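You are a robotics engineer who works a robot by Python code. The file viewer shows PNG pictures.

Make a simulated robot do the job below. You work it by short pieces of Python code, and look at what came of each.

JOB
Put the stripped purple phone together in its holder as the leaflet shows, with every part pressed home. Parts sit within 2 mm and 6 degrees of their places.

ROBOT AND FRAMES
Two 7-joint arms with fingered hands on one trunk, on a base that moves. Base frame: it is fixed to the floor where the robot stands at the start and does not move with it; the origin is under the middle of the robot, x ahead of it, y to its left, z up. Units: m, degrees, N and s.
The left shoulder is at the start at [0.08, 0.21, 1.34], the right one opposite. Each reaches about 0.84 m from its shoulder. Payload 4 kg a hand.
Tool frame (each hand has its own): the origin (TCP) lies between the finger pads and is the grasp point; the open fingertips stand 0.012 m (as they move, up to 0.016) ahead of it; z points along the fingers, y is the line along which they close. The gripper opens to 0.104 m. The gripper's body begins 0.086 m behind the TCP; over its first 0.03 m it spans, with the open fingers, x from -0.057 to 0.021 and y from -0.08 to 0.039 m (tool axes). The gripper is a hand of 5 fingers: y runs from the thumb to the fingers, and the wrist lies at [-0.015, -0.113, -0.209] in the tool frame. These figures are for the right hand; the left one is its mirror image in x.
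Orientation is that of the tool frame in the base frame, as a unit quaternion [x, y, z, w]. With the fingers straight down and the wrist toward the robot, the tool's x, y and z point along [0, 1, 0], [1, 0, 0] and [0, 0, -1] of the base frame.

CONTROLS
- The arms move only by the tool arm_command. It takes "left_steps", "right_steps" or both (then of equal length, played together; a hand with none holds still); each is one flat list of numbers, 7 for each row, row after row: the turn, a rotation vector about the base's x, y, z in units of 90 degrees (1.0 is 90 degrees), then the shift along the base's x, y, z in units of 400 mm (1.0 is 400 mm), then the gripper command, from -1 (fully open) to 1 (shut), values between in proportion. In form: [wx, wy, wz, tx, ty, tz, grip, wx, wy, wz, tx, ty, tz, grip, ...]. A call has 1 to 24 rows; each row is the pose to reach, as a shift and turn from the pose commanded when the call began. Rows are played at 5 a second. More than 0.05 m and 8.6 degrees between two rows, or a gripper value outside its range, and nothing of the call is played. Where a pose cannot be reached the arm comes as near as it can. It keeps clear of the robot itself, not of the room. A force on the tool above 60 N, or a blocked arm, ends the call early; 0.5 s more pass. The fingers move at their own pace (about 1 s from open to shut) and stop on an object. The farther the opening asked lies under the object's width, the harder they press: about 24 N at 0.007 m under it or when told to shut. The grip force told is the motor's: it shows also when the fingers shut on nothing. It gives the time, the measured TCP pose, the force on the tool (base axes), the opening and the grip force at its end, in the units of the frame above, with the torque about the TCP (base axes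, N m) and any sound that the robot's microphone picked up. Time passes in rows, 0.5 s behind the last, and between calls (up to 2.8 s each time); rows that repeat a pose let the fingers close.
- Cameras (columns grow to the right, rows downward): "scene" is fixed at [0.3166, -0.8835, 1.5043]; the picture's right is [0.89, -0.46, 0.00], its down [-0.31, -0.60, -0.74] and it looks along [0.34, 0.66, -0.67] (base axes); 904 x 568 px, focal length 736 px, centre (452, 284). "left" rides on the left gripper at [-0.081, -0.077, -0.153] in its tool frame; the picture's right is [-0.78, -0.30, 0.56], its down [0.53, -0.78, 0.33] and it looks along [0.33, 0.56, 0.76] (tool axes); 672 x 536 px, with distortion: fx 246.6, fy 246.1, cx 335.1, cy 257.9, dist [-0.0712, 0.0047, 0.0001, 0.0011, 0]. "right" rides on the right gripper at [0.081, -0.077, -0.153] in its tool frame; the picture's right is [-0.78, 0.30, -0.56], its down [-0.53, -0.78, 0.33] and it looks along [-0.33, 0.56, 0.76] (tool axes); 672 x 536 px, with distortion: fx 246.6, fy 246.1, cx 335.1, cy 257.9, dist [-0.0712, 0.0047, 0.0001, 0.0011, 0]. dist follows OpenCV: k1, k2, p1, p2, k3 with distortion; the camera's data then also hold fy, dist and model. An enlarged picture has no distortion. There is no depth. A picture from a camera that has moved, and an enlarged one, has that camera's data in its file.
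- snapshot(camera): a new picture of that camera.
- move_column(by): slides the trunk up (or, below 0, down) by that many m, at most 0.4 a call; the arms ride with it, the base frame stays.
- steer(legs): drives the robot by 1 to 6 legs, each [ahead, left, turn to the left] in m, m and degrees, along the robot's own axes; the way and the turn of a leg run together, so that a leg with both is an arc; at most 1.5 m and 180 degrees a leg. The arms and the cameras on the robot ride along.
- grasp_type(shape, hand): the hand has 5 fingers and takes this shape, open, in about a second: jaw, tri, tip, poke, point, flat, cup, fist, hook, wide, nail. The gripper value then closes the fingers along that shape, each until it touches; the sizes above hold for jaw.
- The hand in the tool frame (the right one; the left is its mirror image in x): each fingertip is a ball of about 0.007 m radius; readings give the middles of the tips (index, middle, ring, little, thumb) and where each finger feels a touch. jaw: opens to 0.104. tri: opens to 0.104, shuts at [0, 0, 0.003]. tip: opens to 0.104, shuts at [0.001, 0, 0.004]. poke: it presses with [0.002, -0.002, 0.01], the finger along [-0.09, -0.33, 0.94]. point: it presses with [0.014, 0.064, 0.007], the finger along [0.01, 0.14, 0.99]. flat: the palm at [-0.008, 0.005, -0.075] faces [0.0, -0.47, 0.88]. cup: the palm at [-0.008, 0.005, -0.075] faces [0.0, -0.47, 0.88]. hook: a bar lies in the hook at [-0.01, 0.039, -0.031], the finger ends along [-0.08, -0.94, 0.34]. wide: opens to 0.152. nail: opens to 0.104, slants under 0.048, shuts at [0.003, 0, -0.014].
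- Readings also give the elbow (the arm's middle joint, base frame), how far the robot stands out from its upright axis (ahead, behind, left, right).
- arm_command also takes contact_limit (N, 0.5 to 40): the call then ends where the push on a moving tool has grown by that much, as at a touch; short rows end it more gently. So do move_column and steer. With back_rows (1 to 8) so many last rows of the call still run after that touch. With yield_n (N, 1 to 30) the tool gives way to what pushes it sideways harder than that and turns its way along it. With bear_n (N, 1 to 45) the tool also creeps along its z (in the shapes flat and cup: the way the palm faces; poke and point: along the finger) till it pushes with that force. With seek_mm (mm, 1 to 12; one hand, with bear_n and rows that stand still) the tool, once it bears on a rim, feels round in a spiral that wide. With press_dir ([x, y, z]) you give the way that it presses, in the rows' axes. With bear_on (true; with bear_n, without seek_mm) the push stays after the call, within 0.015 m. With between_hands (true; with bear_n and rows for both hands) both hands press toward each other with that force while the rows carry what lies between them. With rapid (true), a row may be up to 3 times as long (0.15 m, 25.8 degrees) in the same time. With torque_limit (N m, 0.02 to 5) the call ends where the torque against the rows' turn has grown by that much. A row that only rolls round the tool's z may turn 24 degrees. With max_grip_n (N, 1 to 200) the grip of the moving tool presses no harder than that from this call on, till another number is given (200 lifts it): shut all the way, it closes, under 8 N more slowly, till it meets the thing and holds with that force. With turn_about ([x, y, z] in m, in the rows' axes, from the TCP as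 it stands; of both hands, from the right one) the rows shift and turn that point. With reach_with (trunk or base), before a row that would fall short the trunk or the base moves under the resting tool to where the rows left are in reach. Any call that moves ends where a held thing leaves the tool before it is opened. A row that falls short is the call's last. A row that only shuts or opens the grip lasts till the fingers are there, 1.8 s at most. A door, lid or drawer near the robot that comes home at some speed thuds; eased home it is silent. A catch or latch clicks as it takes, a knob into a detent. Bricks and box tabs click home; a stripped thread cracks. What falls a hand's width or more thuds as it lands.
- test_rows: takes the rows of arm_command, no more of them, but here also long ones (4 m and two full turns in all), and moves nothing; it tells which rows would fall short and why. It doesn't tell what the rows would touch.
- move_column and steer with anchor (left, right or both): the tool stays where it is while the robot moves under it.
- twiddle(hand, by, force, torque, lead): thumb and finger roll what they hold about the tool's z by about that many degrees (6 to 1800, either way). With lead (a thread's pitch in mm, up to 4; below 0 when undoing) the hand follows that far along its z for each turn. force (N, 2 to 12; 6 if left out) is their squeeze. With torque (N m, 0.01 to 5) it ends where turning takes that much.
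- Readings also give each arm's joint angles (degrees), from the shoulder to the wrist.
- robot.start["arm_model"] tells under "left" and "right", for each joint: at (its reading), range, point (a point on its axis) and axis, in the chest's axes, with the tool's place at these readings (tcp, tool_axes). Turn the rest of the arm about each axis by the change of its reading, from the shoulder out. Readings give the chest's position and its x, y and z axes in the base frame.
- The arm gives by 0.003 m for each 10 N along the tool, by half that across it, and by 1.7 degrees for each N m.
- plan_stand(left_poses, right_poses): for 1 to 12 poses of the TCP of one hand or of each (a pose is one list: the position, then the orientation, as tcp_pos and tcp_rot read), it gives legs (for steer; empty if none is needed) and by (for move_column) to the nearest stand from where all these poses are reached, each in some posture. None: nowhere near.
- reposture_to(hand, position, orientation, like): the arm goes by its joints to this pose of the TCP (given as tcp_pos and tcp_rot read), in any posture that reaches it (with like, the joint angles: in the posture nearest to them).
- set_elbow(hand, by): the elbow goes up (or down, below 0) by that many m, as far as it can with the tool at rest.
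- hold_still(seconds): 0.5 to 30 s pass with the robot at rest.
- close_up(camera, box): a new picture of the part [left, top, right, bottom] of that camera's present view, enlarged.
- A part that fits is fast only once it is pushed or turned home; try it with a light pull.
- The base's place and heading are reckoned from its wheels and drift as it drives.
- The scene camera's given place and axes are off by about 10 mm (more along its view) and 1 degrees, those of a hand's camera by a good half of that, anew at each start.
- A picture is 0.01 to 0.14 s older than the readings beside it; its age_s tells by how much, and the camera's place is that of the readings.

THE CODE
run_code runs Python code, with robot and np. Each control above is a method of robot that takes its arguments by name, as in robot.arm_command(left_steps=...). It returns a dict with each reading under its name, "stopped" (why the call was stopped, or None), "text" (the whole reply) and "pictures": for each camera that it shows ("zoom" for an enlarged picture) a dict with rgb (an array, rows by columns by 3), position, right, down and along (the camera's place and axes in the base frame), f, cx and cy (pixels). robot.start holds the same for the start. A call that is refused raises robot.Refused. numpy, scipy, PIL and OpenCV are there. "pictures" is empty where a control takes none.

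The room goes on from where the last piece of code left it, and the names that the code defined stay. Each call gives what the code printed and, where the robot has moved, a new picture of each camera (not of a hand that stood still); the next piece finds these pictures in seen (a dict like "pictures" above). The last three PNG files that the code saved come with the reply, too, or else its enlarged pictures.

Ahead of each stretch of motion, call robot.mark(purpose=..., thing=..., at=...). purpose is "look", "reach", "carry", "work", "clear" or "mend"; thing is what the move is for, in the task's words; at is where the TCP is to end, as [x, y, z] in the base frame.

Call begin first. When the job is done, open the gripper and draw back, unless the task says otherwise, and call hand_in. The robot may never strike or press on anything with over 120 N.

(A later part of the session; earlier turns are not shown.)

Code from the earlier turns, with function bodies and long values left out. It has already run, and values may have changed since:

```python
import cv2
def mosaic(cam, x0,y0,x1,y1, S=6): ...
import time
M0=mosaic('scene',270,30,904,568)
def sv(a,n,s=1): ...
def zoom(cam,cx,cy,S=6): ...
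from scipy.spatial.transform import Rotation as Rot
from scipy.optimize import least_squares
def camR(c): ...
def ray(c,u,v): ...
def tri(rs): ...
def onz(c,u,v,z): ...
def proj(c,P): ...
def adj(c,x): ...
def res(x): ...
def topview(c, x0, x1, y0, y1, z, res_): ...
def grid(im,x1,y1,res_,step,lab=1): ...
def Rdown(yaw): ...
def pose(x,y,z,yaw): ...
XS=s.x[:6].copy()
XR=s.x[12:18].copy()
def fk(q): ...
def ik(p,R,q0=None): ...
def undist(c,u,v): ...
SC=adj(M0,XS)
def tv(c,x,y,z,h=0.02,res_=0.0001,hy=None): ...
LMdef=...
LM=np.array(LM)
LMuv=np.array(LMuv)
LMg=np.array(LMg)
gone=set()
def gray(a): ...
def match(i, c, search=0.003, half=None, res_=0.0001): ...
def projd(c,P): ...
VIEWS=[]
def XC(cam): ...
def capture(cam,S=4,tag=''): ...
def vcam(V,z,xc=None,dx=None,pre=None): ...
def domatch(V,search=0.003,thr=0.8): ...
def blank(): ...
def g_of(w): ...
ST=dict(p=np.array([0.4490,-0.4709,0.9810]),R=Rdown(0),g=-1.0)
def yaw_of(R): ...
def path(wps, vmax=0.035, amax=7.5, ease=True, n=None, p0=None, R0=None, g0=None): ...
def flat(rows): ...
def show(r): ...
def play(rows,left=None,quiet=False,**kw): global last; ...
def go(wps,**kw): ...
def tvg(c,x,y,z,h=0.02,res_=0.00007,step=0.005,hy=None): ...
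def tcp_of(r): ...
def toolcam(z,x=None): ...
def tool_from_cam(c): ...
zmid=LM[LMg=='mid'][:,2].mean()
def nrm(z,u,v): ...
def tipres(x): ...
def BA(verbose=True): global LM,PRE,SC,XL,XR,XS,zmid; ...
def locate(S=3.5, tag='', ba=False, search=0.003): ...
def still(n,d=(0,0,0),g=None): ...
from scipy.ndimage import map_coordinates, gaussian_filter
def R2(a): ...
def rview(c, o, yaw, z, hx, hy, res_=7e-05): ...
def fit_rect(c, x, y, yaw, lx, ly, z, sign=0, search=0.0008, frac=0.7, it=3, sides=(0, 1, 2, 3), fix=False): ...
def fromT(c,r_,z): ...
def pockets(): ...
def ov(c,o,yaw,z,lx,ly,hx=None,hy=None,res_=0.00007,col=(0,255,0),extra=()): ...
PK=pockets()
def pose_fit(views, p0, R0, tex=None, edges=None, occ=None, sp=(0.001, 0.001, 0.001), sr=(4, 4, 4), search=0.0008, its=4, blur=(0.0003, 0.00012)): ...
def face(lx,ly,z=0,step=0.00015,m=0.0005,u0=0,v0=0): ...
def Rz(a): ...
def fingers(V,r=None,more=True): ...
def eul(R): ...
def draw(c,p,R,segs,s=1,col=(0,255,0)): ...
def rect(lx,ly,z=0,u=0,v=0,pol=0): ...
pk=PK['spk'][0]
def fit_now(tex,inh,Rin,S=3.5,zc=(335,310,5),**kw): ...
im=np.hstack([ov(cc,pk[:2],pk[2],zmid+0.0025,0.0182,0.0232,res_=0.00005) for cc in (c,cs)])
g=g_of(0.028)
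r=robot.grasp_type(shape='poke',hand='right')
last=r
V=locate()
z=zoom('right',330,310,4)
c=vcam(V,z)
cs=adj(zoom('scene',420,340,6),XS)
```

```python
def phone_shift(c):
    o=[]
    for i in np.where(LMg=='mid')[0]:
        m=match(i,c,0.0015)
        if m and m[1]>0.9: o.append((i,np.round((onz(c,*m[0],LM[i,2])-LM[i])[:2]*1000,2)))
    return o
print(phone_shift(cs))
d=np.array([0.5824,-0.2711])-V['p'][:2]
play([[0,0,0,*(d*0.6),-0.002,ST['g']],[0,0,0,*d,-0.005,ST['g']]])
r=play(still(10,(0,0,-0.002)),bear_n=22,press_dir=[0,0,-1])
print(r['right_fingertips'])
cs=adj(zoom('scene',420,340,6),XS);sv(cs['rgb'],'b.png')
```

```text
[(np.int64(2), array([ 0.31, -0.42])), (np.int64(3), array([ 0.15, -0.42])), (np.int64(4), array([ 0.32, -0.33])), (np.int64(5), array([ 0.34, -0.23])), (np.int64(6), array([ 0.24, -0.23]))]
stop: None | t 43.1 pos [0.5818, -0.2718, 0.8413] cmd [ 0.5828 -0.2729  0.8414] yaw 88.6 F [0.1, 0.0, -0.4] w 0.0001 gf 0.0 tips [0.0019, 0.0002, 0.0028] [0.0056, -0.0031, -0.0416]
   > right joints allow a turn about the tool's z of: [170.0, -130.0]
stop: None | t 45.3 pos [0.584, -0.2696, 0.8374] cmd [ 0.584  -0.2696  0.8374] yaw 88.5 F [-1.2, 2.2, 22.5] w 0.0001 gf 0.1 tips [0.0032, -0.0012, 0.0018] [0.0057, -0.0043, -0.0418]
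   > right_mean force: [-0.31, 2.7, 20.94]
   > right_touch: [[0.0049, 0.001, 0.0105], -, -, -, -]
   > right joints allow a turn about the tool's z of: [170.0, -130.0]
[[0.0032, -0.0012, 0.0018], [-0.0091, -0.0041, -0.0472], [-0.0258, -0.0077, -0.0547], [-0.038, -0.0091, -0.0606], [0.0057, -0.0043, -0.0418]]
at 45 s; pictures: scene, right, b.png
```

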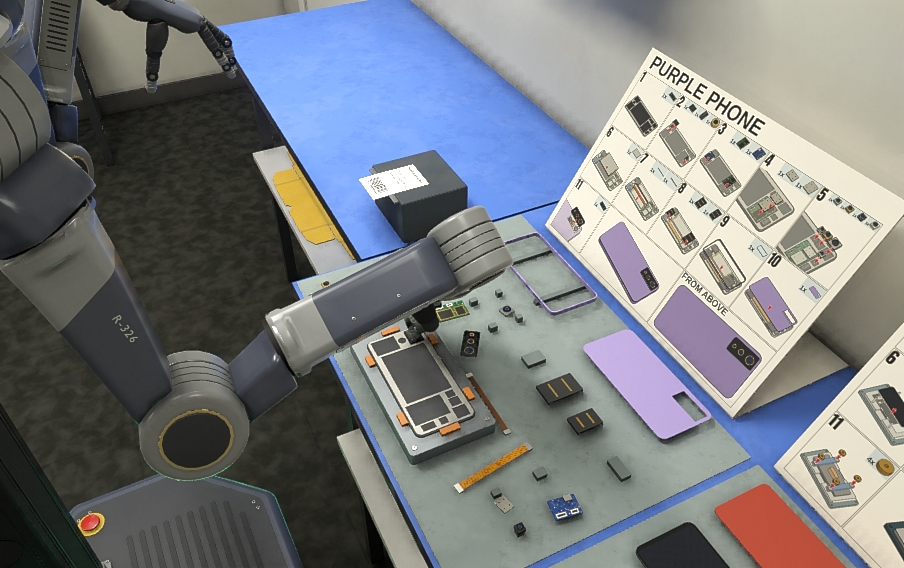

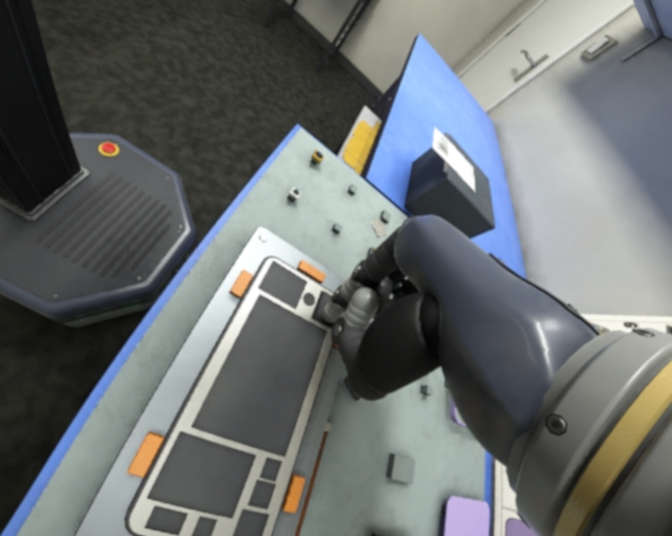

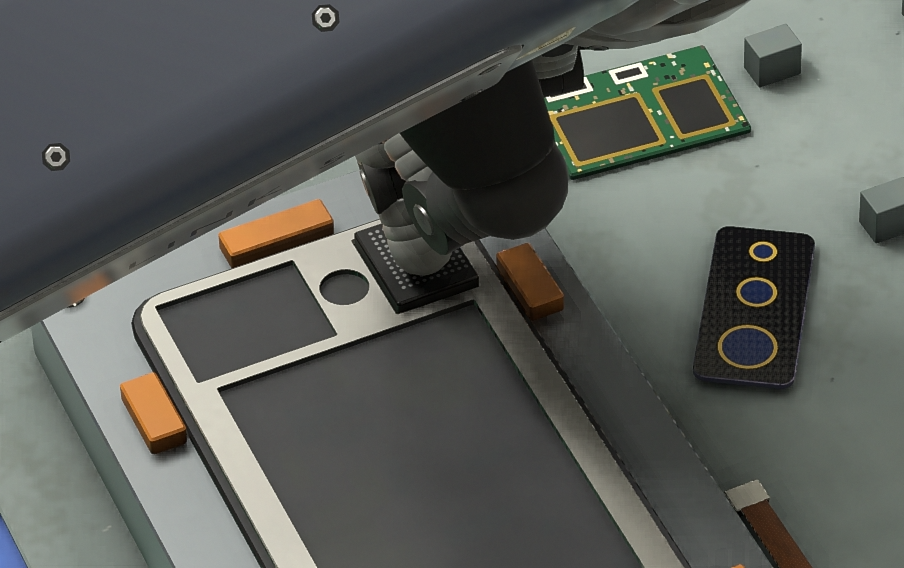

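```python
PK0={k:v[0].copy() for k,v in PK.items()}
oc,e=fit_rect(SC,0.5564,-0.3305,-1.28,0.0720,0.1585,zmid,sign=-1,search=0.002);print(oc,e)
PC=oc[:2].copy();PY=float(np.mean([v[2] for v in PK0.values()]));print(PY)
PKL={k:np.r_[R2(PY).T@(v[:2]-PC),v[3:]] for k,v in PK0.items()}
for k,v in PKL.items(): print(k,np.round(v*1000,2))
im=ov(SC,PC,PY,zmid,oc[3],oc[4],0.055,0.1,0.000125,extra=[tuple(v) for v in PKL.values()]);sv(im,'a.png')
# landmarks on the mat
zmat=zmid-0.0225
Tm=topview(SC,0.48,0.86,-0.59,-0.08,zmat,0.0002);hs=cv2.cvtColor(Tm,cv2.COLOR_RGB2HSV);G=gray(Tm)
bl=cv2.GaussianBlur(G,(0,0),12);gm=np.hypot(*np.gradient(cv2.GaussianBlur(G,(0,0),4)))
ok=((hs[...,1]<45)&(hs[...,1]>5)&(hs[...,0]>35)&(hs[...,0]<85)&(gm<0.9)&(G>120)).astype(np.uint8)
ok=cv2.erode(cv2.morphologyEx(ok,cv2.MORPH_CLOSE,np.ones((13,13),np.uint8)),np.ones((45,45),np.uint8))
D=np.abs(cv2.GaussianBlur(G,(0,0),1.5)-cv2.GaussianBlur(G,(0,0),6))*ok
mx=(D==cv2.dilate(D,np.ones((61,61),np.uint8)))&(D>7);rr,cc=np.where(mx);print(len(rr))
im=Tm.copy()
for a,b in zip(rr,cc): cv2.circle(im,(int(b),int(a)),20,(255,0,0),2)
sv(im,'b.png',0.5)
```

```text
[ 0.5562 -0.3301 -1.2528  0.0726  0.1605] 0.026575728673171317
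-1.2769503032127407
spk [22.49 64.98 19.6  24.52]
sub [-16.48  64.99  31.58  24.52]
bat [ 0.02  8.55 58.58 82.47]
main [-10.95 -50.89  44.59  30.54]
camS [ 23.03 -40.4   10.59  10.55]
camG [ 23.03 -52.88  12.6   12.56]
camB [ 23.03 -69.37  16.59  16.55]
camW [ -0.95 -72.67   9.6    9.56]
ear [-19.94 -72.66  16.6    9.55]
89
at 45 s; pictures: a.png, b.png
```

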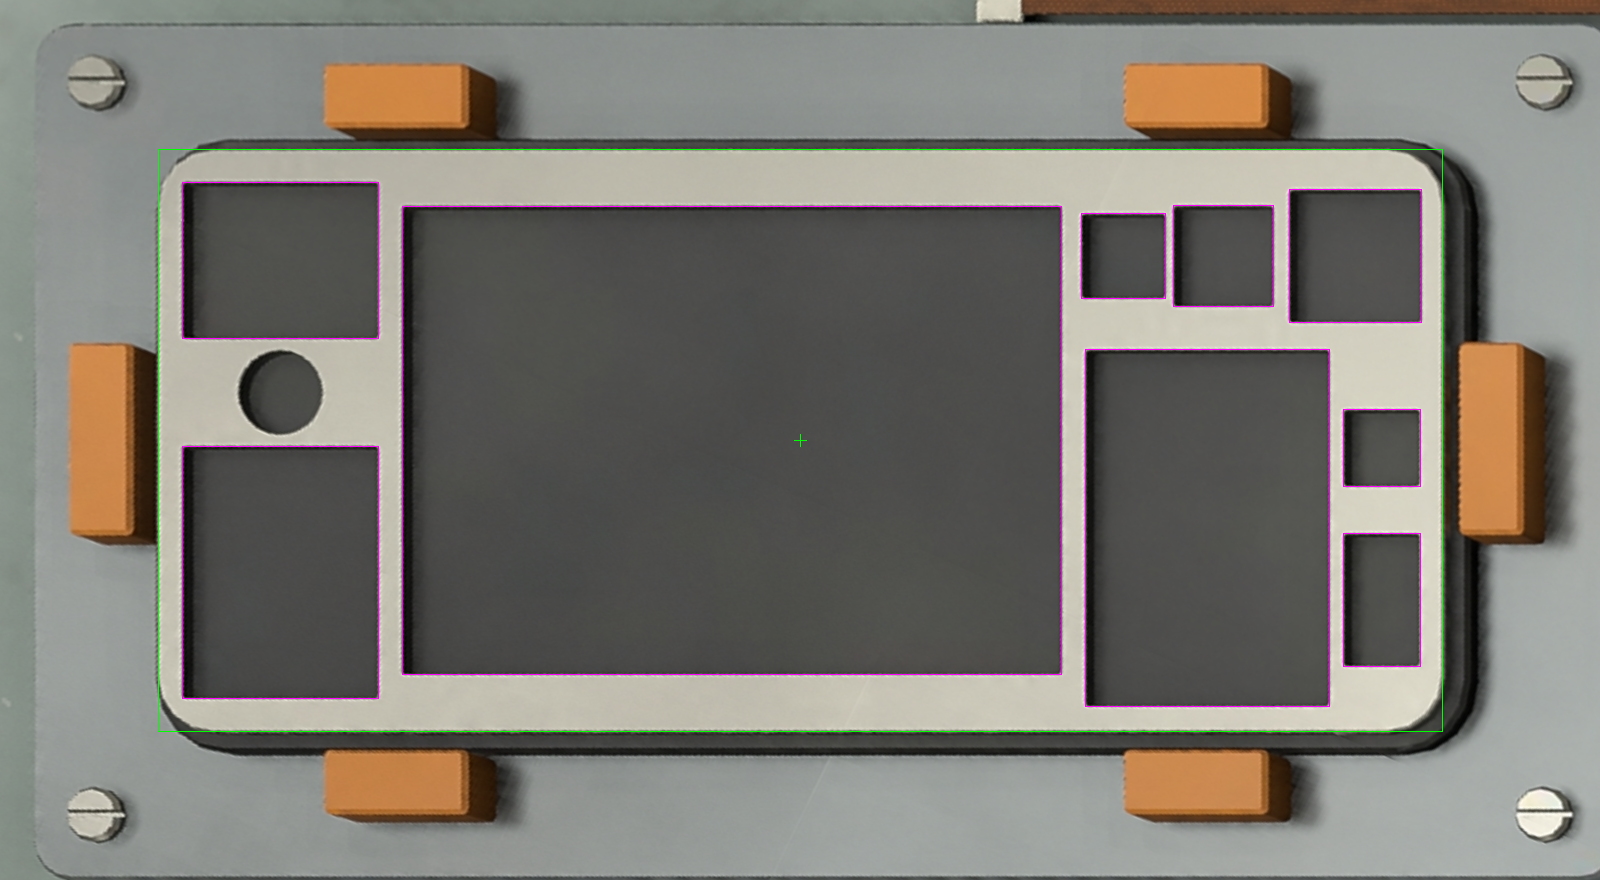

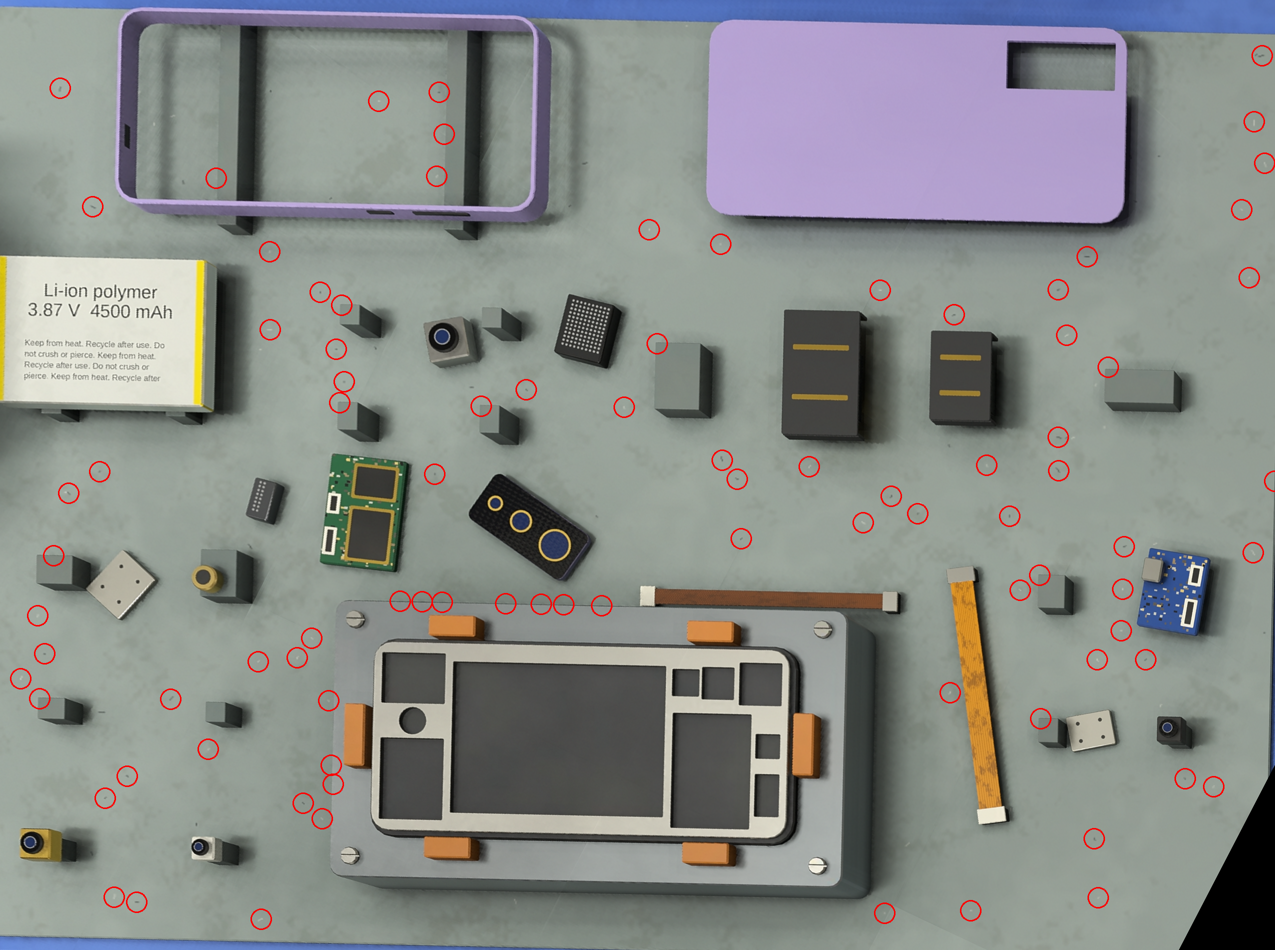

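```python
Gm=cv2.medianBlur(G.astype(np.uint8),15).astype(float)
keep=[(a,b) for a,b in zip(rr,cc) if 20<a<G.shape[0]-20 and 20<b<G.shape[1]-20 and np.ptp(Gm[a-18:a+19,b-18:b+19])<11]
newP=np.array([[0.86-a*0.0002,-0.08-b*0.0002,zmat] for a,b in keep]);print(len(newP))
LMuv=np.r_[LMuv,proj(SC,newP)];LM=np.r_[LM,newP];LMg=np.array(list(LMg)+['mat']*len(newP))
LM0=LM.copy()
def match(i,c,search=0.003,half=None,res_=0.0001):
    half=half or {'mid':0.004,'screw':0.004,'bat':0.007,'shB':0.006,'shS':0.006,'gold':.003,'white':.0025,'black':.003,'big':.004,'vib':0.0035,'mat':0.0025}.get(LMg[i],0.005)
    P=LM[i];h2=half+search
    cor=proj(c,[P+[a,b,0] for a in(-h2,h2) for b in(-h2,h2)]);H,W=c['rgb'].shape[:2]
    if cor.min()<0 or cor[:,0].max()>W or cor[:,1].max()>H: return None
    if (P-c['position'])@np.array(c['along'])<0.03: return None
    t=gray(tv(SC,*LM0[i],half,res_)); s_=gray(tv(c,*P,h2,res_))
    sg=np.linalg.norm(P-c['position'])/c['f']/res_*0.8
    t=cv2.GaussianBlur(t,(0,0),max(sg,1)); s_=cv2.GaussianBlur(s_,(0,0),1.5)
    if LMg[i]=='mat': t=t-cv2.GaussianBlur(t,(0,0),10);s_=s_-cv2.GaussianBlur(s_,(0,0),10)
    m=cv2.matchTemplate(s_,t,cv2.TM_CCOEFF_NORMED); _,sc,_,(a,b)=cv2.minMaxLoc(m)
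    if a in(0,m.shape[1]-1) or b in(0,m.shape[0]-1): return None
    da=0.5*(m[b,a-1]-m[b,a+1])/(m[b,a-1]-2*m[b,a]+m[b,a+1]); db=0.5*(m[b-1,a]-m[b+1,a])/(m[b-1,a]-2*m[b,a]+m[b+1,a])
    Q=P+[search-(b+db)*res_,search-(a+da)*res_,0]
    return proj(c,Q)[0],sc
zz={}
for V_ in VIEWS[2:7]:
    for z in V_['zs']:
        c=vcam(V_,z)
        for i in np.where(LMg=='mat')[0]:
            m=match(i,c,0.002)
            if m and m[1]>0.75:
                p,e=tri([ray(SC,*LMuv[i]),ray(c,*m[0])])
                if e[0]<0.0002: zz.setdefault(i,[]).append(p)
Pm=np.array([np.median(v,0) for v in zz.values()]);print(len(Pm),np.median(Pm[:,2])-zmid,Pm[:,2].std())
print(np.linalg.lstsq(np.c_[Pm[:,:2]-[0.62,-0.3],np.ones(len(Pm))],Pm[:,2]-zmid,rcond=None)[0])
for g in LMdef: print(g,np.round((LM[LMg==g][:,2]-zmid)*1000,2) if g!='mid' else '')
blank()
```

```text
58
54 -0.02214396013576958 8.052589692999012e-05
[-0.0005 -0.0002 -0.0221]
mid 
screw [-3.02 -3.07 -3.04 -3.04]
gold [-9.]
white [-10.28]
big [-15.78]
black [-9.21]
vib [-11.46]
glass [-19.58 -19.58 -19.55]
main [-19.9  -19.88 -19.94]
sub [-12.81 -12.78]
covB [-11.31 -11.42 -10.99 -11.23]
covS [-10.56 -16.04]
bat [-10.36 -10.33 -10.39 -10.38]
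shB [-26.04]
shS [-20.13]
at 45 s; pictures: z.png
```

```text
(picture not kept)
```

```python
zmat=zmid-0.02214
for i in np.where(LMg=='mat')[0]: LM[i]=onz(SC,*LMuv[i],zmat)
i=np.where(LMg=='shB')[0][0];LM[i]=onz(SC,*LMuv[i],zmat+0.002)
for i in np.where(LMg=='covS')[0]: LM[i]=onz(SC,*LMuv[i],zmid-0.0113)
LM0=LM.copy();gone|={'mid','covS','shB'}
PH=np.array([PC[0]+0.00025,PC[1]-0.0003,PY]);FILLED={'spk'}
def ph2w(uv,z=0,ph=None):
    ph=PH if ph is None else ph;uv=np.atleast_2d(uv);return np.c_[uv[:,:2]@R2(ph[2]).T+ph[:2],np.full(len(uv),zmid+z)]
def phone_edges():
    P=[];N=[]
    def add(u,v,lx,ly,s,m,step):
        for n,h,l in(((1,0),lx/2,ly/2),((-1,0),lx/2,ly/2),((0,1),ly/2,lx/2),((0,-1),ly/2,lx/2)):
            n=np.array(n,float);t=np.array([-n[1],n[0]])
            for a in np.linspace(-(l-m),l-m,max(2,int(2*(l-m)/step))): P.append(np.array([u,v])+n*h+t*a);N.append(n*s)
    add(0,0,0.0726,0.1605,-1,0.008,0.003)
    for k,v in PKL.items():
        if k not in FILLED: add(*v,1,0.0015,0.003)
    return np.array(P),np.array(N)
def edge_obs(c,ph,search,occ=None):
    P,N=phone_edges();W=ph2w(P,0,ph);uv=proj(c,W);H,Wd=c['rgb'].shape[:2];ok=(uv[:,0]>12)&(uv[:,0]<Wd-12)&(uv[:,1]>12)&(uv[:,1]<H-12)&((W-c['position'])@c['along']>0.05)
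    G=cv2.GaussianBlur(gray(c['rgb']),(0,0),0.8);ds=np.linspace(-search,search,31);out=[]
    for j in np.where(ok)[0]:
        q=proj(c,ph2w(P[j]+ds[:,None]*N[j],0,ph));v=map_coordinates(G,q.T[::-1],order=1,mode='nearest');g=np.gradient(v);m=np.argmax(g)
        if 3<m<27 and v[min(30,m+5)]-v[max(0,m-5)]>22:
            w=np.clip(g-0.6*g[m],0,None)*(abs(np.arange(31)-m)<6);out.append((P[j],N[j],nrm(c,*((q*w[:,None]).sum(0)/w.sum()))))
    return out
def edge_res(c,ph,ob):
    d=np.c_[np.array([o[2] for o in ob]),np.ones(len(ob))]@camR(c).T;W=c['position']+d*((zmid-c['position'][2])/d[:,2])[:,None]
    return (((W[:,:2]-ph[:2])@R2(ph[2])-np.array([o[0] for o in ob]))*np.array([o[1] for o in ob])).sum(1)
def cover(cam,c,W,S):
    uv,d=projd(c,W);Wd,H=(904,568) if cam=='scene' else (672,536)
    todo=[i for i in range(len(W)) if d[i]>0.05 and 15<uv[i,0]<Wd-15 and 15<uv[i,1]<H-15 and not(cam=='right' and uv[i,0]>400 and uv[i,1]>215+max(0,uv[i,0]-440)*0.7)]
    zs=[];w=Wd/S*0.75;h=H/S*0.75
    while todo and len(zs)<6:
        best=max(todo,key=lambda i:sum(abs(uv[j,0]-uv[i,0])<w/2 and abs(uv[j,1]-uv[i,1])<h/2 for j in todo))
        zs.append(zoom(cam,*uv[best],S));todo=[j for j in todo if not(abs(uv[j,0]-uv[best,0])<w/2 and abs(uv[j,1]-uv[best,1])<h/2)]
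    return zs
def locate(phone=True,S=3.3,quiet=False):
    global PH
    c=robot.snapshot(camera='right')['pictures']['right'];ca=adj(c,XR);p0,_=tool_from_cam(ca)
    ii=[i for i in range(len(LM)) if LMg[i] not in gone and np.linalg.norm(LM[i]-ca['position'])<0.33]
    W=LM[ii]
    if phone: W=np.r_[W,ph2w(phone_edges()[0][::12])]
    V=dict(cam='right',zs=cover('right',ca,W,S),gone=set(gone),pre=False,dx=np.zeros(6),full=c)
    V['sc']=[adj(zoom('scene',412,380,4.6),XS)] if phone else []
    domatch(V,0.0028,0.72);ii=list(V['ob']);o=np.array([V['ob'][i][0] for i in ii]).reshape(-1,2)
    x=np.r_[np.zeros(6),PH];eo=[];es=[]
    for it in range(4):
        if phone and (it>0 or len(ii)<4):
            sr=[0.0018,0.0012,0.0007,0.0006][it]
            eo=sum([edge_obs(vcam(V,z,dx=x[:6]),x[6:],sr) for z in V['zs']],[]);es=edge_obs(V['sc'][0],x[6:],min(sr,0.001))
        def f(x,split=False):
            c=vcam(V,V['zs'][0],dx=x[:6]);q=(LM[ii]-c['position'])@camR(c)
            r=[((q[:,:2]/q[:,2:]-o)*q[:,2:]/(0.00008+0.0002*q[:,2:])).ravel(),edge_res(c,x[6:],eo)/0.00012 if eo else [],edge_res(V['sc'][0],x[6:],es)/0.0001 if es else [],x[:3]/0.001,x[3:6]/0.002,(x[6:]-PH)/[0.0003,0.0003,0.25]]
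            return r if split else np.concatenate(r)
        x=least_squares(f,x,loss='cauchy',f_scale=1.5,x_scale=[.001]*8+[0.5]).x
    V['dx']=x[:6];PH=x[6:].copy();V['p'],V['R']=tool_from_cam(vcam(V,V['zs'][0]))
    if not quiet: print('fit',[(len(r),round(float(np.median(np.abs(r))),2)) for r in f(x,True)[:3] if len(r)],'tool',V['p'],'yaw %.2f'%yaw_of(V['R']),'z',V['R'].as_matrix()[:2,2],'| phone',np.round((PH-np.r_[PC,PY])*[1000,1000,1],2))
    return V
t=time.time();V=locate();print(time.time()-t)
pv=LM[LMg=='vib'][0];print(pv)
pe=fromT(306,535,zmat+0.004)
sv(np.hstack([tvg(SC,pv[0],pv[1]-0.004,pv[2],0.018,0.00006),tvg(SC,pe[0],pe[1],pe[2],0.018,0.00006)]),'a.png')
VL=VIEWS[2]
def best_zoom(V,P):
    cs_=[vcam(V,z) for z in V['zs']];return min(cs_,key=lambda c:np.abs((proj(c,P)[0]-[336,269])/[336,269]).max())
sv(np.hstack([tvg(best_zoom(VL,pv),pv[0],pv[1]-0.004,pv[2],0.018,0.00006),tvg(best_zoom(VL,pe),pe[0],pe[1],pe[2],0.018,0.00006)]),'b.png')
```

```text
fit [(40, 0.17), (628, 0.37), (339, 0.3)] tool [ 0.5828 -0.2694  0.8373] yaw 88.60 z [0.0055 0.0025] | phone [ 0.04 -0.38 -0.23]
13.045045375823975
[ 0.6242 -0.1724  0.8133]
at 45 s; pictures: a.png, b.png
```

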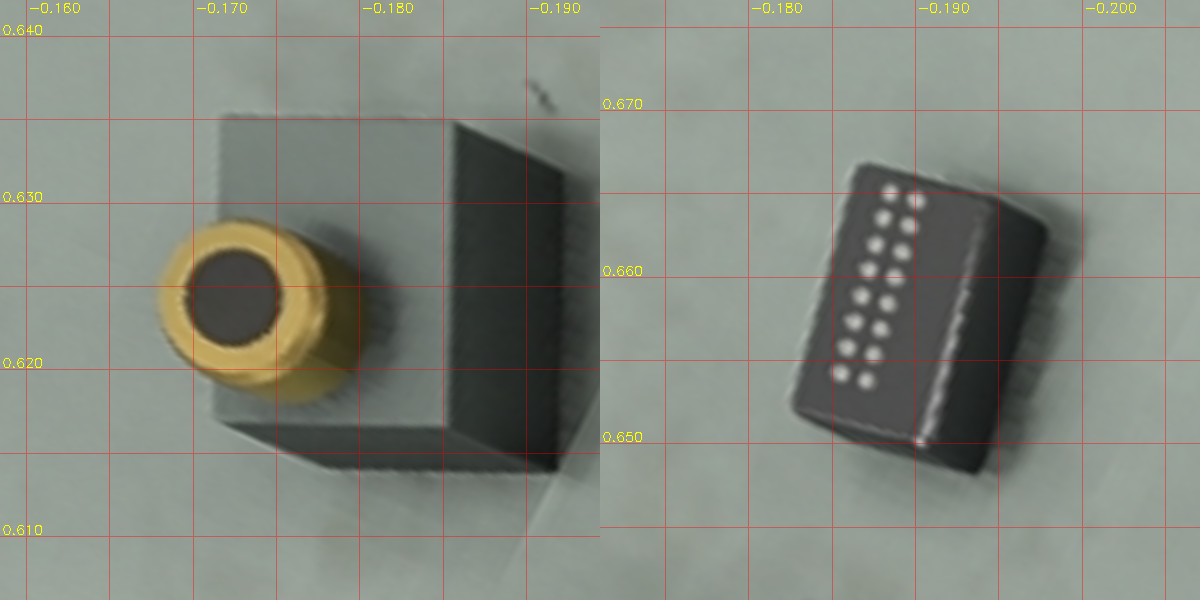

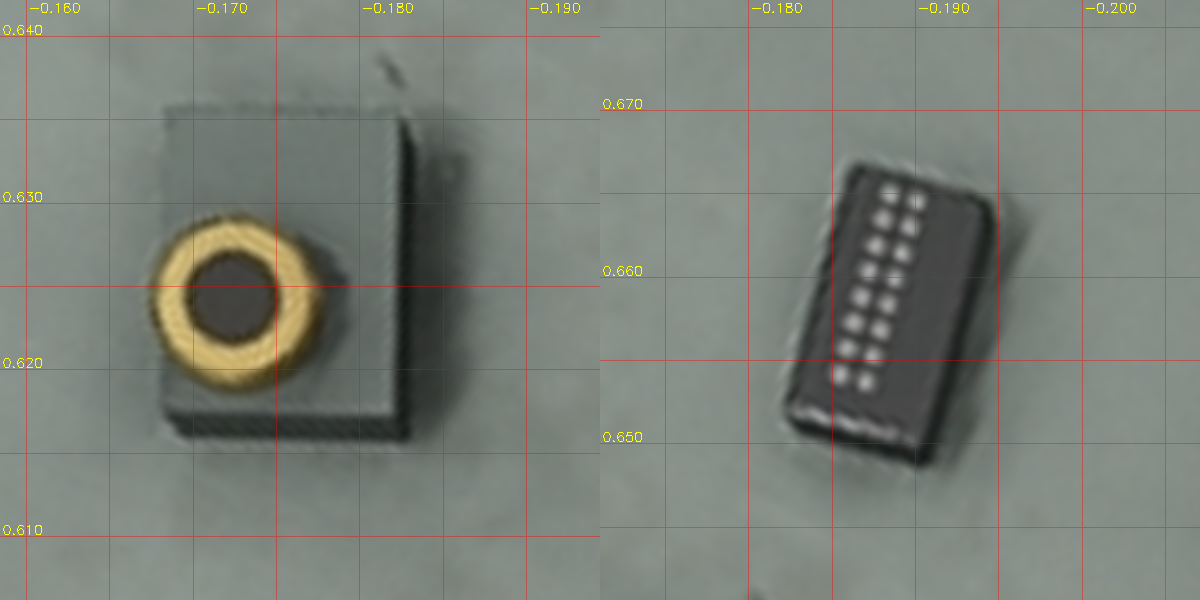

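```python
def sync(V=None):
    ST['p']=np.array(V['p'] if V else last['right_tcp_pos'],float)
def shape(s):
    global last
    last=robot.grasp_type(shape=s,hand='right');ST['g']=-1.0
def tipmid(w): return np.array([np.interp(w,[0,0.02,0.034,0.045],[0.0028,0.0025,0.0018,0.0008]),-0.0004,0])
def tcp_for(xy,yaw,z,off=(0.0022,-0.0004)): return np.r_[np.array(xy[:2])-Rdown(yaw).apply([off[0],off[1],0])[:2],z]
ST['p']=np.array([0.5828,-0.2694,0.829])
YP=PH[2]+90
pv=np.array([0.62430,-0.17240,LM[LMg=='vib'][0,2]])
robot.mark(purpose='reach',thing='vibration motor',at=list(tcp_for(pv,YP,0.804)))
go([([0.583,-0.268,0.85],None,None),(tcp_for(pv,YP,0.845),YP,None)],vmax=0.025)
shape('nail');sync()
go([(tcp_for(pv,YP,0.832),None,g_of(0.03)),(tcp_for(pv,YP,0.810),None,g_of(0.019))],n=6)
V=locate(phone=False);z=zoom('right',335,315,5);c=vcam(V,z);sv(z['rgb'],'a.png')
print(onz(c,*match(np.where(LMg=='vib')[0][0],c)[0],pv[2]),LM[LMg=='vib'])
```

```text
stop: None | t 47.1 pos [0.6277, -0.1723, 0.8421] cmd [ 0.6265 -0.1721  0.845 ] yaw 88.6 F [0.3, 0.0, -0.5] w 0.0001 gf 0.0 tips [0.0033, 0.0004, 0.0028] [0.0057, -0.0043, -0.0418]
   > right joints allow a turn about the tool's z of: [250.0, -120.0]
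stop: None | t 49.7 pos [0.625, -0.1726, 0.8097] cmd [ 0.6265 -0.1721  0.81  ] yaw 88.6 F [0.0, -0.4, -0.5] w 0.0262 gf 0.1 tips [0.0028, 0.0177, -0.0139] [0.0023, -0.0212, -0.0157]
   > right joints allow a turn about the tool's z of: [240.0, -110.0]
fit [(50, 0.16)] tool [ 0.6253 -0.173   0.8102] yaw 88.58 z [ 0.     -0.0033] | phone [ 0.04 -0.38 -0.23]
[ 0.6242 -0.1724  0.8133] [[ 0.6242 -0.1724  0.8133]]
at 50 s; pictures: scene, right, a.png
```

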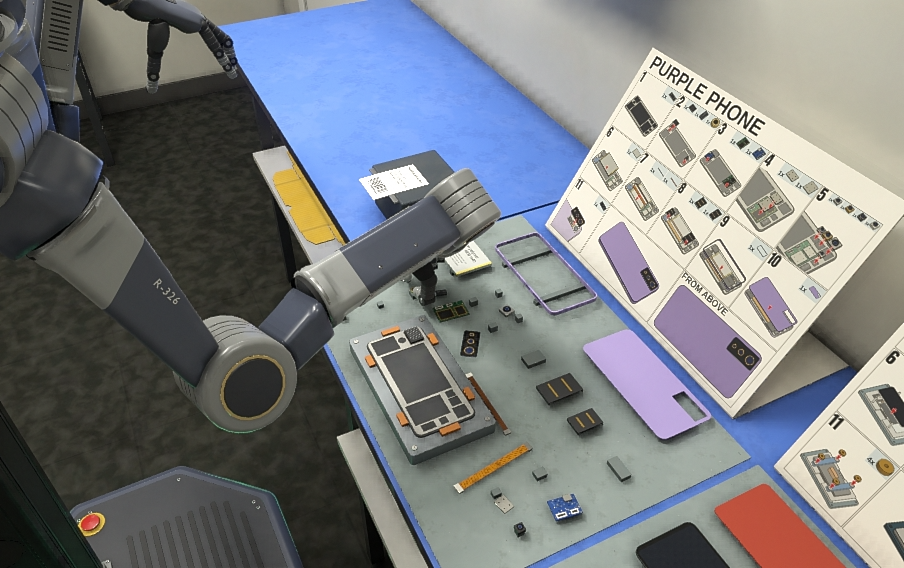

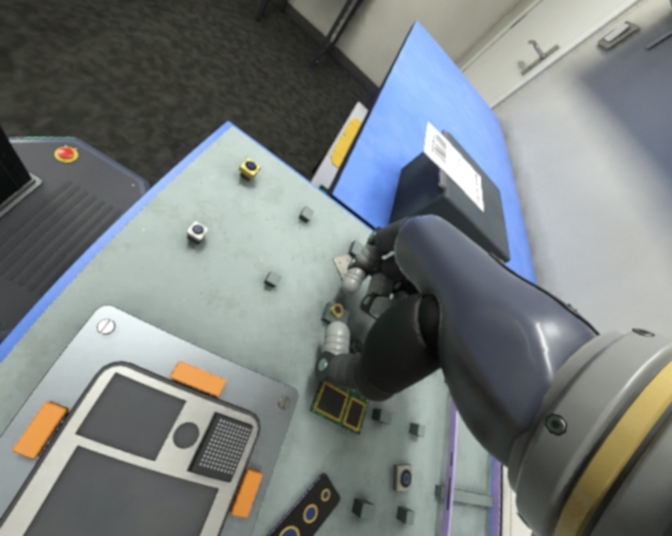

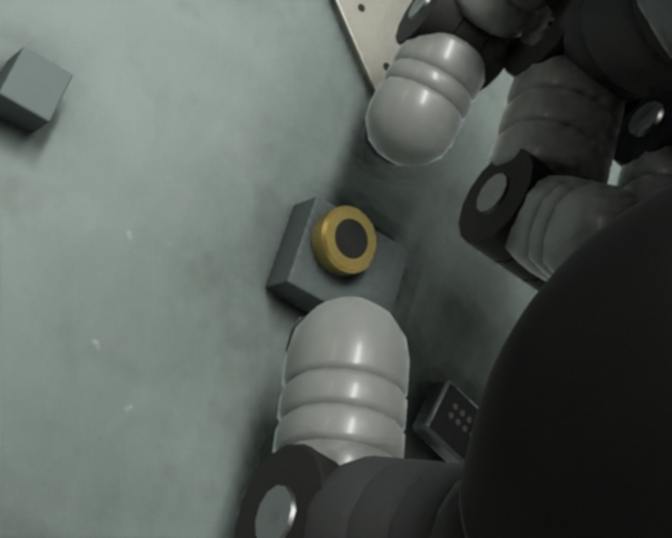

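```python
def moveto(V,p,yaw=None,g=None,n=None,hold=0,**kw):
    # relative move from the seen pose to p
    sync(V);R=None if yaw is None else Rz(yaw-yaw_of(V['R']))*ST['R']
    rows=path([(p,R,g)],vmax=kw.pop('vmax',0.004),n=n)
    return play(list(rows)+[rows[-1]]*hold,**kw)
moveto(V,tcp_for(pv,88.6,0.8036,(0.0023,-0.0005)),n=3)
play(still(1,g=1),max_grip_n=5)
gone.add('vib')
robot.mark(purpose='carry',thing='vibration motor',at=[0.566,-0.266,0.817])
play([[0,0,0,0,0,0.008*k,1] for k in (0.4,1.2,2.2)])
z=zoom('right',335,315,6);sv(z['rgb'],'a.png')
```

```text
stop: None | t 50.7 pos [0.627, -0.1727, 0.8045] cmd [ 0.6266 -0.172   0.8036] yaw 88.6 F [0.6, 0.5, 0.4] w 0.0198 gf 0.2 tips [0.004, 0.0171, -0.0142] [0.0019, -0.0173, -0.015]
   > right joints allow a turn about the tool's z of: [240.0, -110.0]
stop: None | t 52.2 pos [0.6267, -0.1727, 0.8045] cmd [ 0.6266 -0.172   0.8036] yaw 88.6 F [-0.7, 0.6, 0.8] w 0.0025 gf 4.5 tips [0.0045, 0.0065, -0.0125] [0.0026, -0.0135, -0.0154]
   > right_mean force: [-0.2, 0.0, 0.49]
   > right_touch: [[0.0035, 0.0016, -0.0072], -, -, -, [0.0028, -0.0082, -0.007]]
   > right joints allow a turn about the tool's z of: [240.0, -110.0]
stop: None | t 53.2 pos [0.6268, -0.1723, 0.822] cmd [ 0.6266 -0.172   0.8212] yaw 88.6 F [0.0, -0.1, -0.6] w 0.002 gf 4.7 tips [0.0045, 0.0065, -0.0125] [0.0026, -0.0135, -0.0154]
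   > right_touch: [[0.0031, 0.002, -0.0073], -, -, -, [0.0018, -0.0072, -0.0073]]
   > right joints allow a turn about the tool's z of: [250.0, -110.0]
at 53 s; pictures: scene, right, a.png
```

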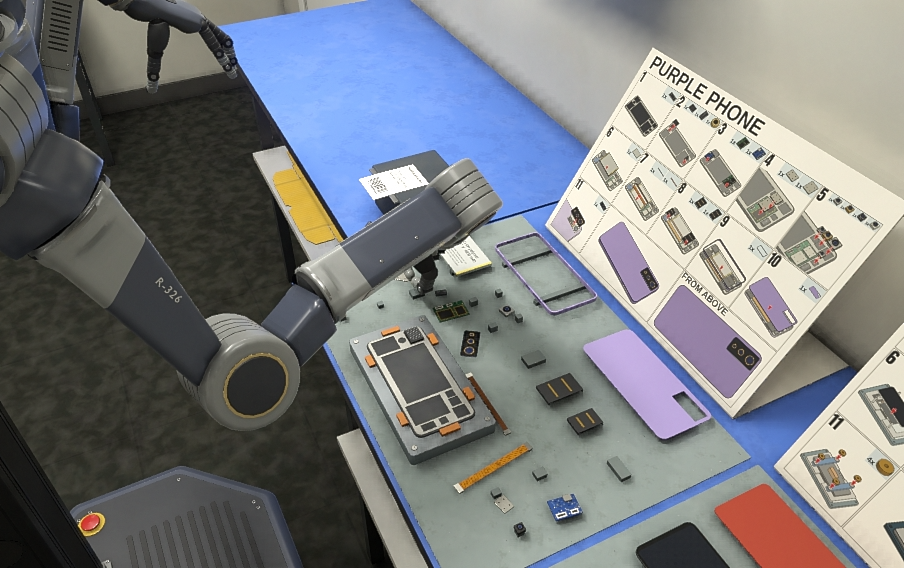

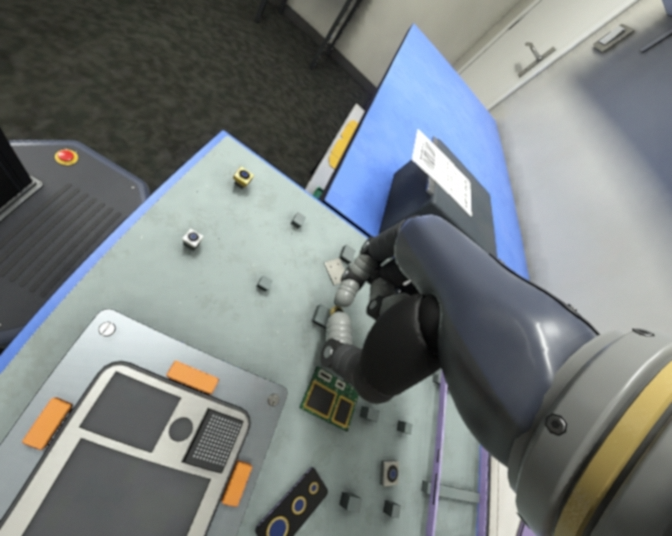

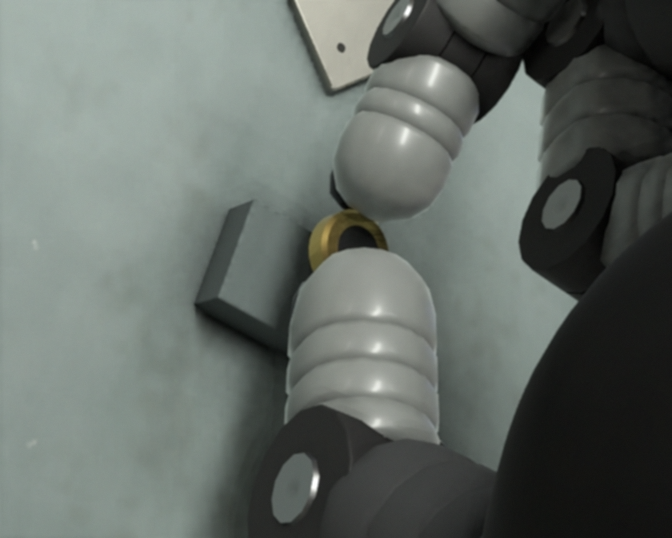

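```python
def circ(r,z,a0=0,a1=360,n=24,pol=0,u=0,v=0):
    a=np.radians(np.linspace(a0,a1,n+1));P=np.c_[u+r*np.cos(a),v+r*np.sin(a),np.full(n+1,z)];return [(P[i],P[i+1],pol) for i in range(n)]
V=locate(phone=False);c=vcam(V,z)
p0=V['p']+V['R'].apply([0.0025,-0.003,-0.0097])
def crop(im,c,p,h,s):
    u=(proj(c,p)[0]*s).astype(int);return im[max(0,u[1]-h):u[1]+h,max(0,u[0]-h):u[0]+h]
segs=circ(0.00285,0,-20,200,10)+circ(0.0049,-0.0003,0,110,6)+circ(0.0049,-0.0027,140,220,5)
p1,R1=pose_fit([c],p0,Rz(0),edges=[segs],occ=fingers(V),sp=(0.001,0.001,0.0001),sr=(8,8,0.01),search=0.001)
print(V['R'].inv().apply(p1-V['p']),eul(R1))
sv(np.hstack([crop(draw(c,p1,R1,[],5),c,p1,300,5),crop(draw(c,p1,R1,circ(0.00285,0)+circ(0.0049,-0.0003)+circ(0.0049,-0.0027),5),c,p1,300,5)]),'a.png')
```

```text
fit [(56, 0.16)] tool [ 0.6268 -0.1725  0.8221] yaw 88.56 z [ 0.0007 -0.0031] | phone [ 0.04 -0.38 -0.23]
[(('edge', 0, 20), 1.08)]
[ 0.0029 -0.0035 -0.0097] [  5.26 -37.21  15.55]
at 53 s; pictures: a.png
```

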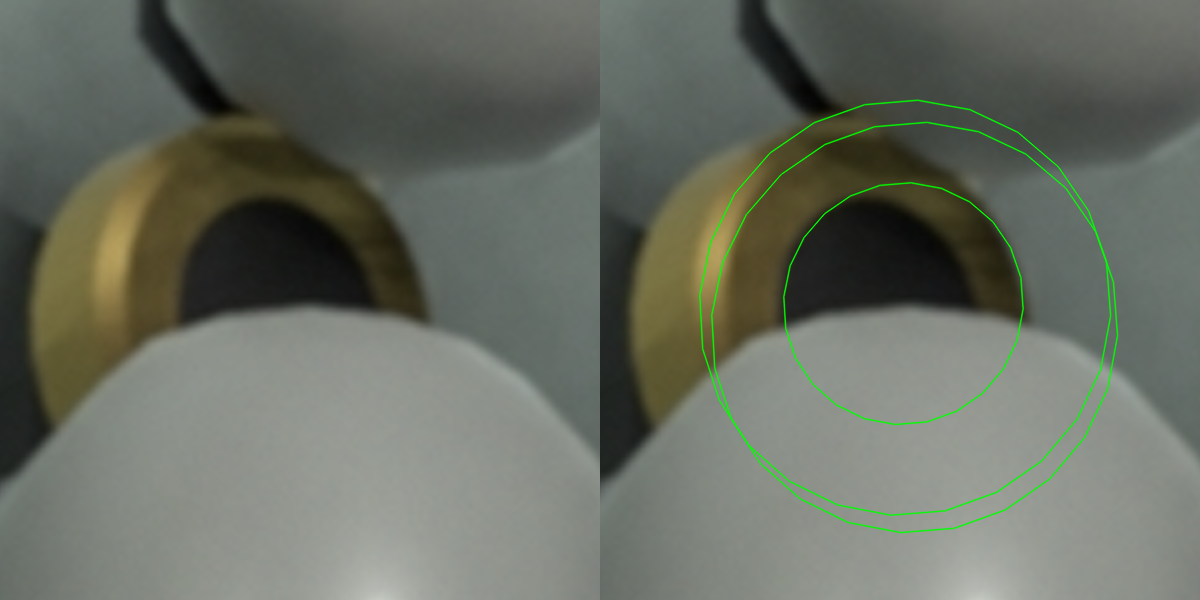

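```python
def curve_fit(obs,p0,R0,sp=(0.002,0.002,0.0001),sr=(10,10,10)):
    # obs: list of (cam, segs, pixels)
    def f(x):
        r=[]
        for c,segs,px in obs:
            T=lambda P:proj(c,p0+x[:3]+(R0*Rot.from_rotvec(x[3:])).apply(np.array(P,float)))
            A_=T([s[0] for s in segs]);B_=T([s[1] for s in segs]);s=c['f']/np.linalg.norm(p0-c['position']);D=B_-A_;L=np.linalg.norm(D,axis=1)
            for q in np.atleast_2d(px):
                t=np.clip(((q-A_)*D).sum(1)/L**2,0,1);j=np.argmin(np.linalg.norm(A_+t[:,None]*D-q,axis=1))
                r.append((D[j,0]*(q-A_[j])[1]-D[j,1]*(q-A_[j])[0])/L[j]/s/0.0001)
        return np.r_[r,x[:3]/sp,x[3:]/np.radians(sr)]
    s=least_squares(f,np.zeros(6),loss='soft_l1',x_scale=[1e-3]*3+[0.1]*3);print('res(0.1mm)',np.round(s.fun[:-6],1))
    return p0+s.x[:3],R0*Rot.from_rotvec(s.x[3:])
u0=(proj(c,p1)[0]*5).astype(int)-300
cp=lambda l:(np.array(l,float)+u0+0.5)/5-0.5
obs=[(c,circ(0.00287,0,n=48),cp([(180,310),(183,275),(200,235),(230,205),(265,197),(300,205),(340,240),(365,280),(374,308)])),
(c,circ(0.005,-0.0026,n=48),cp([(31,310),(38,370),(53,420),(45,240),(75,185)])),(c,circ(0.0046,0,n=48),cp([(430,318),(415,260),(385,200),(130,300),(135,240),(160,180)]))]
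p1,R1=curve_fit(obs,p0,Rz(0),sr=(10,10,0.01));inh=V['R'].inv().apply(p1-V['p']);print(inh,eul(R1))
sv(crop(draw(c,p1,R1,circ(0.00285,0)+circ(0.0046,0)+circ(0.005,-0.0026),5),c,p1,300,5),'a.png')
```

```text
res(0.1mm) [-0.6 -0.   0.3  0.7  0.1 -0.2 -0.5  0.7  1.5  1.8  1.1  0.9  1.2  0.3  1.2 -0.  -0.6 -2.8 -1.4 -0.2]
[ 0.0035 -0.0043 -0.0097] [-0.2   5.55  4.03]
at 53 s; pictures: a.png
```

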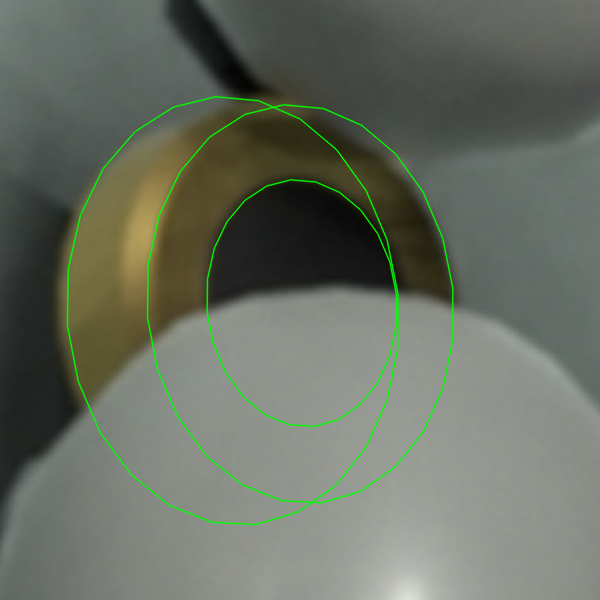

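```python
PKL['vib']=np.array([0.006,0.065,0.0106,0.0106]);FILLED.add('vib')
cq=SC;G0=cv2.GaussianBlur(gray(M0['rgb']),(0,0),0.8);pts_=[]
for a in np.linspace(0,2*np.pi,40,endpoint=False):
    n=np.array([np.cos(a),np.sin(a)]);ds=np.linspace(0.0045,0.0061,33);q=proj(SC,ph2w(PKL['vib'][:2]+ds[:,None]*n,0,np.r_[PC,PY]));g=np.gradient(map_coordinates(G0,q.T[::-1],order=1));w=np.clip(g-0.6*g.max(),0,None);pts_.append(n*(w@ds)/w.sum())
pts_=np.array(pts_);s_=least_squares(lambda x:np.linalg.norm(pts_-x[:2],axis=1)-x[2],[0,0,0.005]).x;print(s_*1000);PKL['vib'][:2]+=s_[:2]
tg=ph2w(PKL['vib'][:2])[0];off=(0.0033,-0.0037)
sync(V)
go([(np.r_[0.62,-0.185,0.836],None,1),(tcp_for(tg,88.6,0.834,off),None,1),(tcp_for(tg,88.6,zmid-0.0058+0.003,off),None,1)],vmax=0.018)
V=locate();z=zoom('right',335,315,6);c=vcam(V,z);tg=ph2w(PKL['vib'][:2])[0]
pb=V['p']+V['R'].apply([0.0033,-0.0037,-0.0058]);print('off',(pb-tg)*1000)
pt=V['p']+V['R'].apply([0.003,-0.0039,-0.0088])
im=draw(c,pt,R1,circ(0.00285,0)+circ(0.005,-0.0026),3);im=draw(c,tg,Rz(0),circ(0.0053,0),im,(255,0,0));sv(crop(im,c,pt,400,3),'a.png')
```

```text
[-0.0039 -0.0095  5.245 ]
stop: None | t 55.5 pos [0.5664, -0.2623, 0.822] cmd [ 0.5673 -0.262   0.822 ] yaw 88.6 F [0.6, -0.6, -1.3] w 0.002 gf 4.7 tips [0.0045, 0.0065, -0.0125] [0.0026, -0.0135, -0.0154]
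   > right_touch: [[0.0024, 0.0016, -0.0065], -, -, -, [0.0016, -0.0077, -0.0074]]
   > right joints allow a turn about the tool's z of: [170.0, -130.0]
fit [(38, 0.3), (489, 0.36), (330, 0.29)] tool [ 0.5666 -0.2619  0.8216] yaw 88.56 z [-0.0002 -0.0026] | phone [ 0.09 -0.22 -0.23]
off [-0.7099  0.0388  2.6349]
at 55 s; pictures: scene, right, a.png
```

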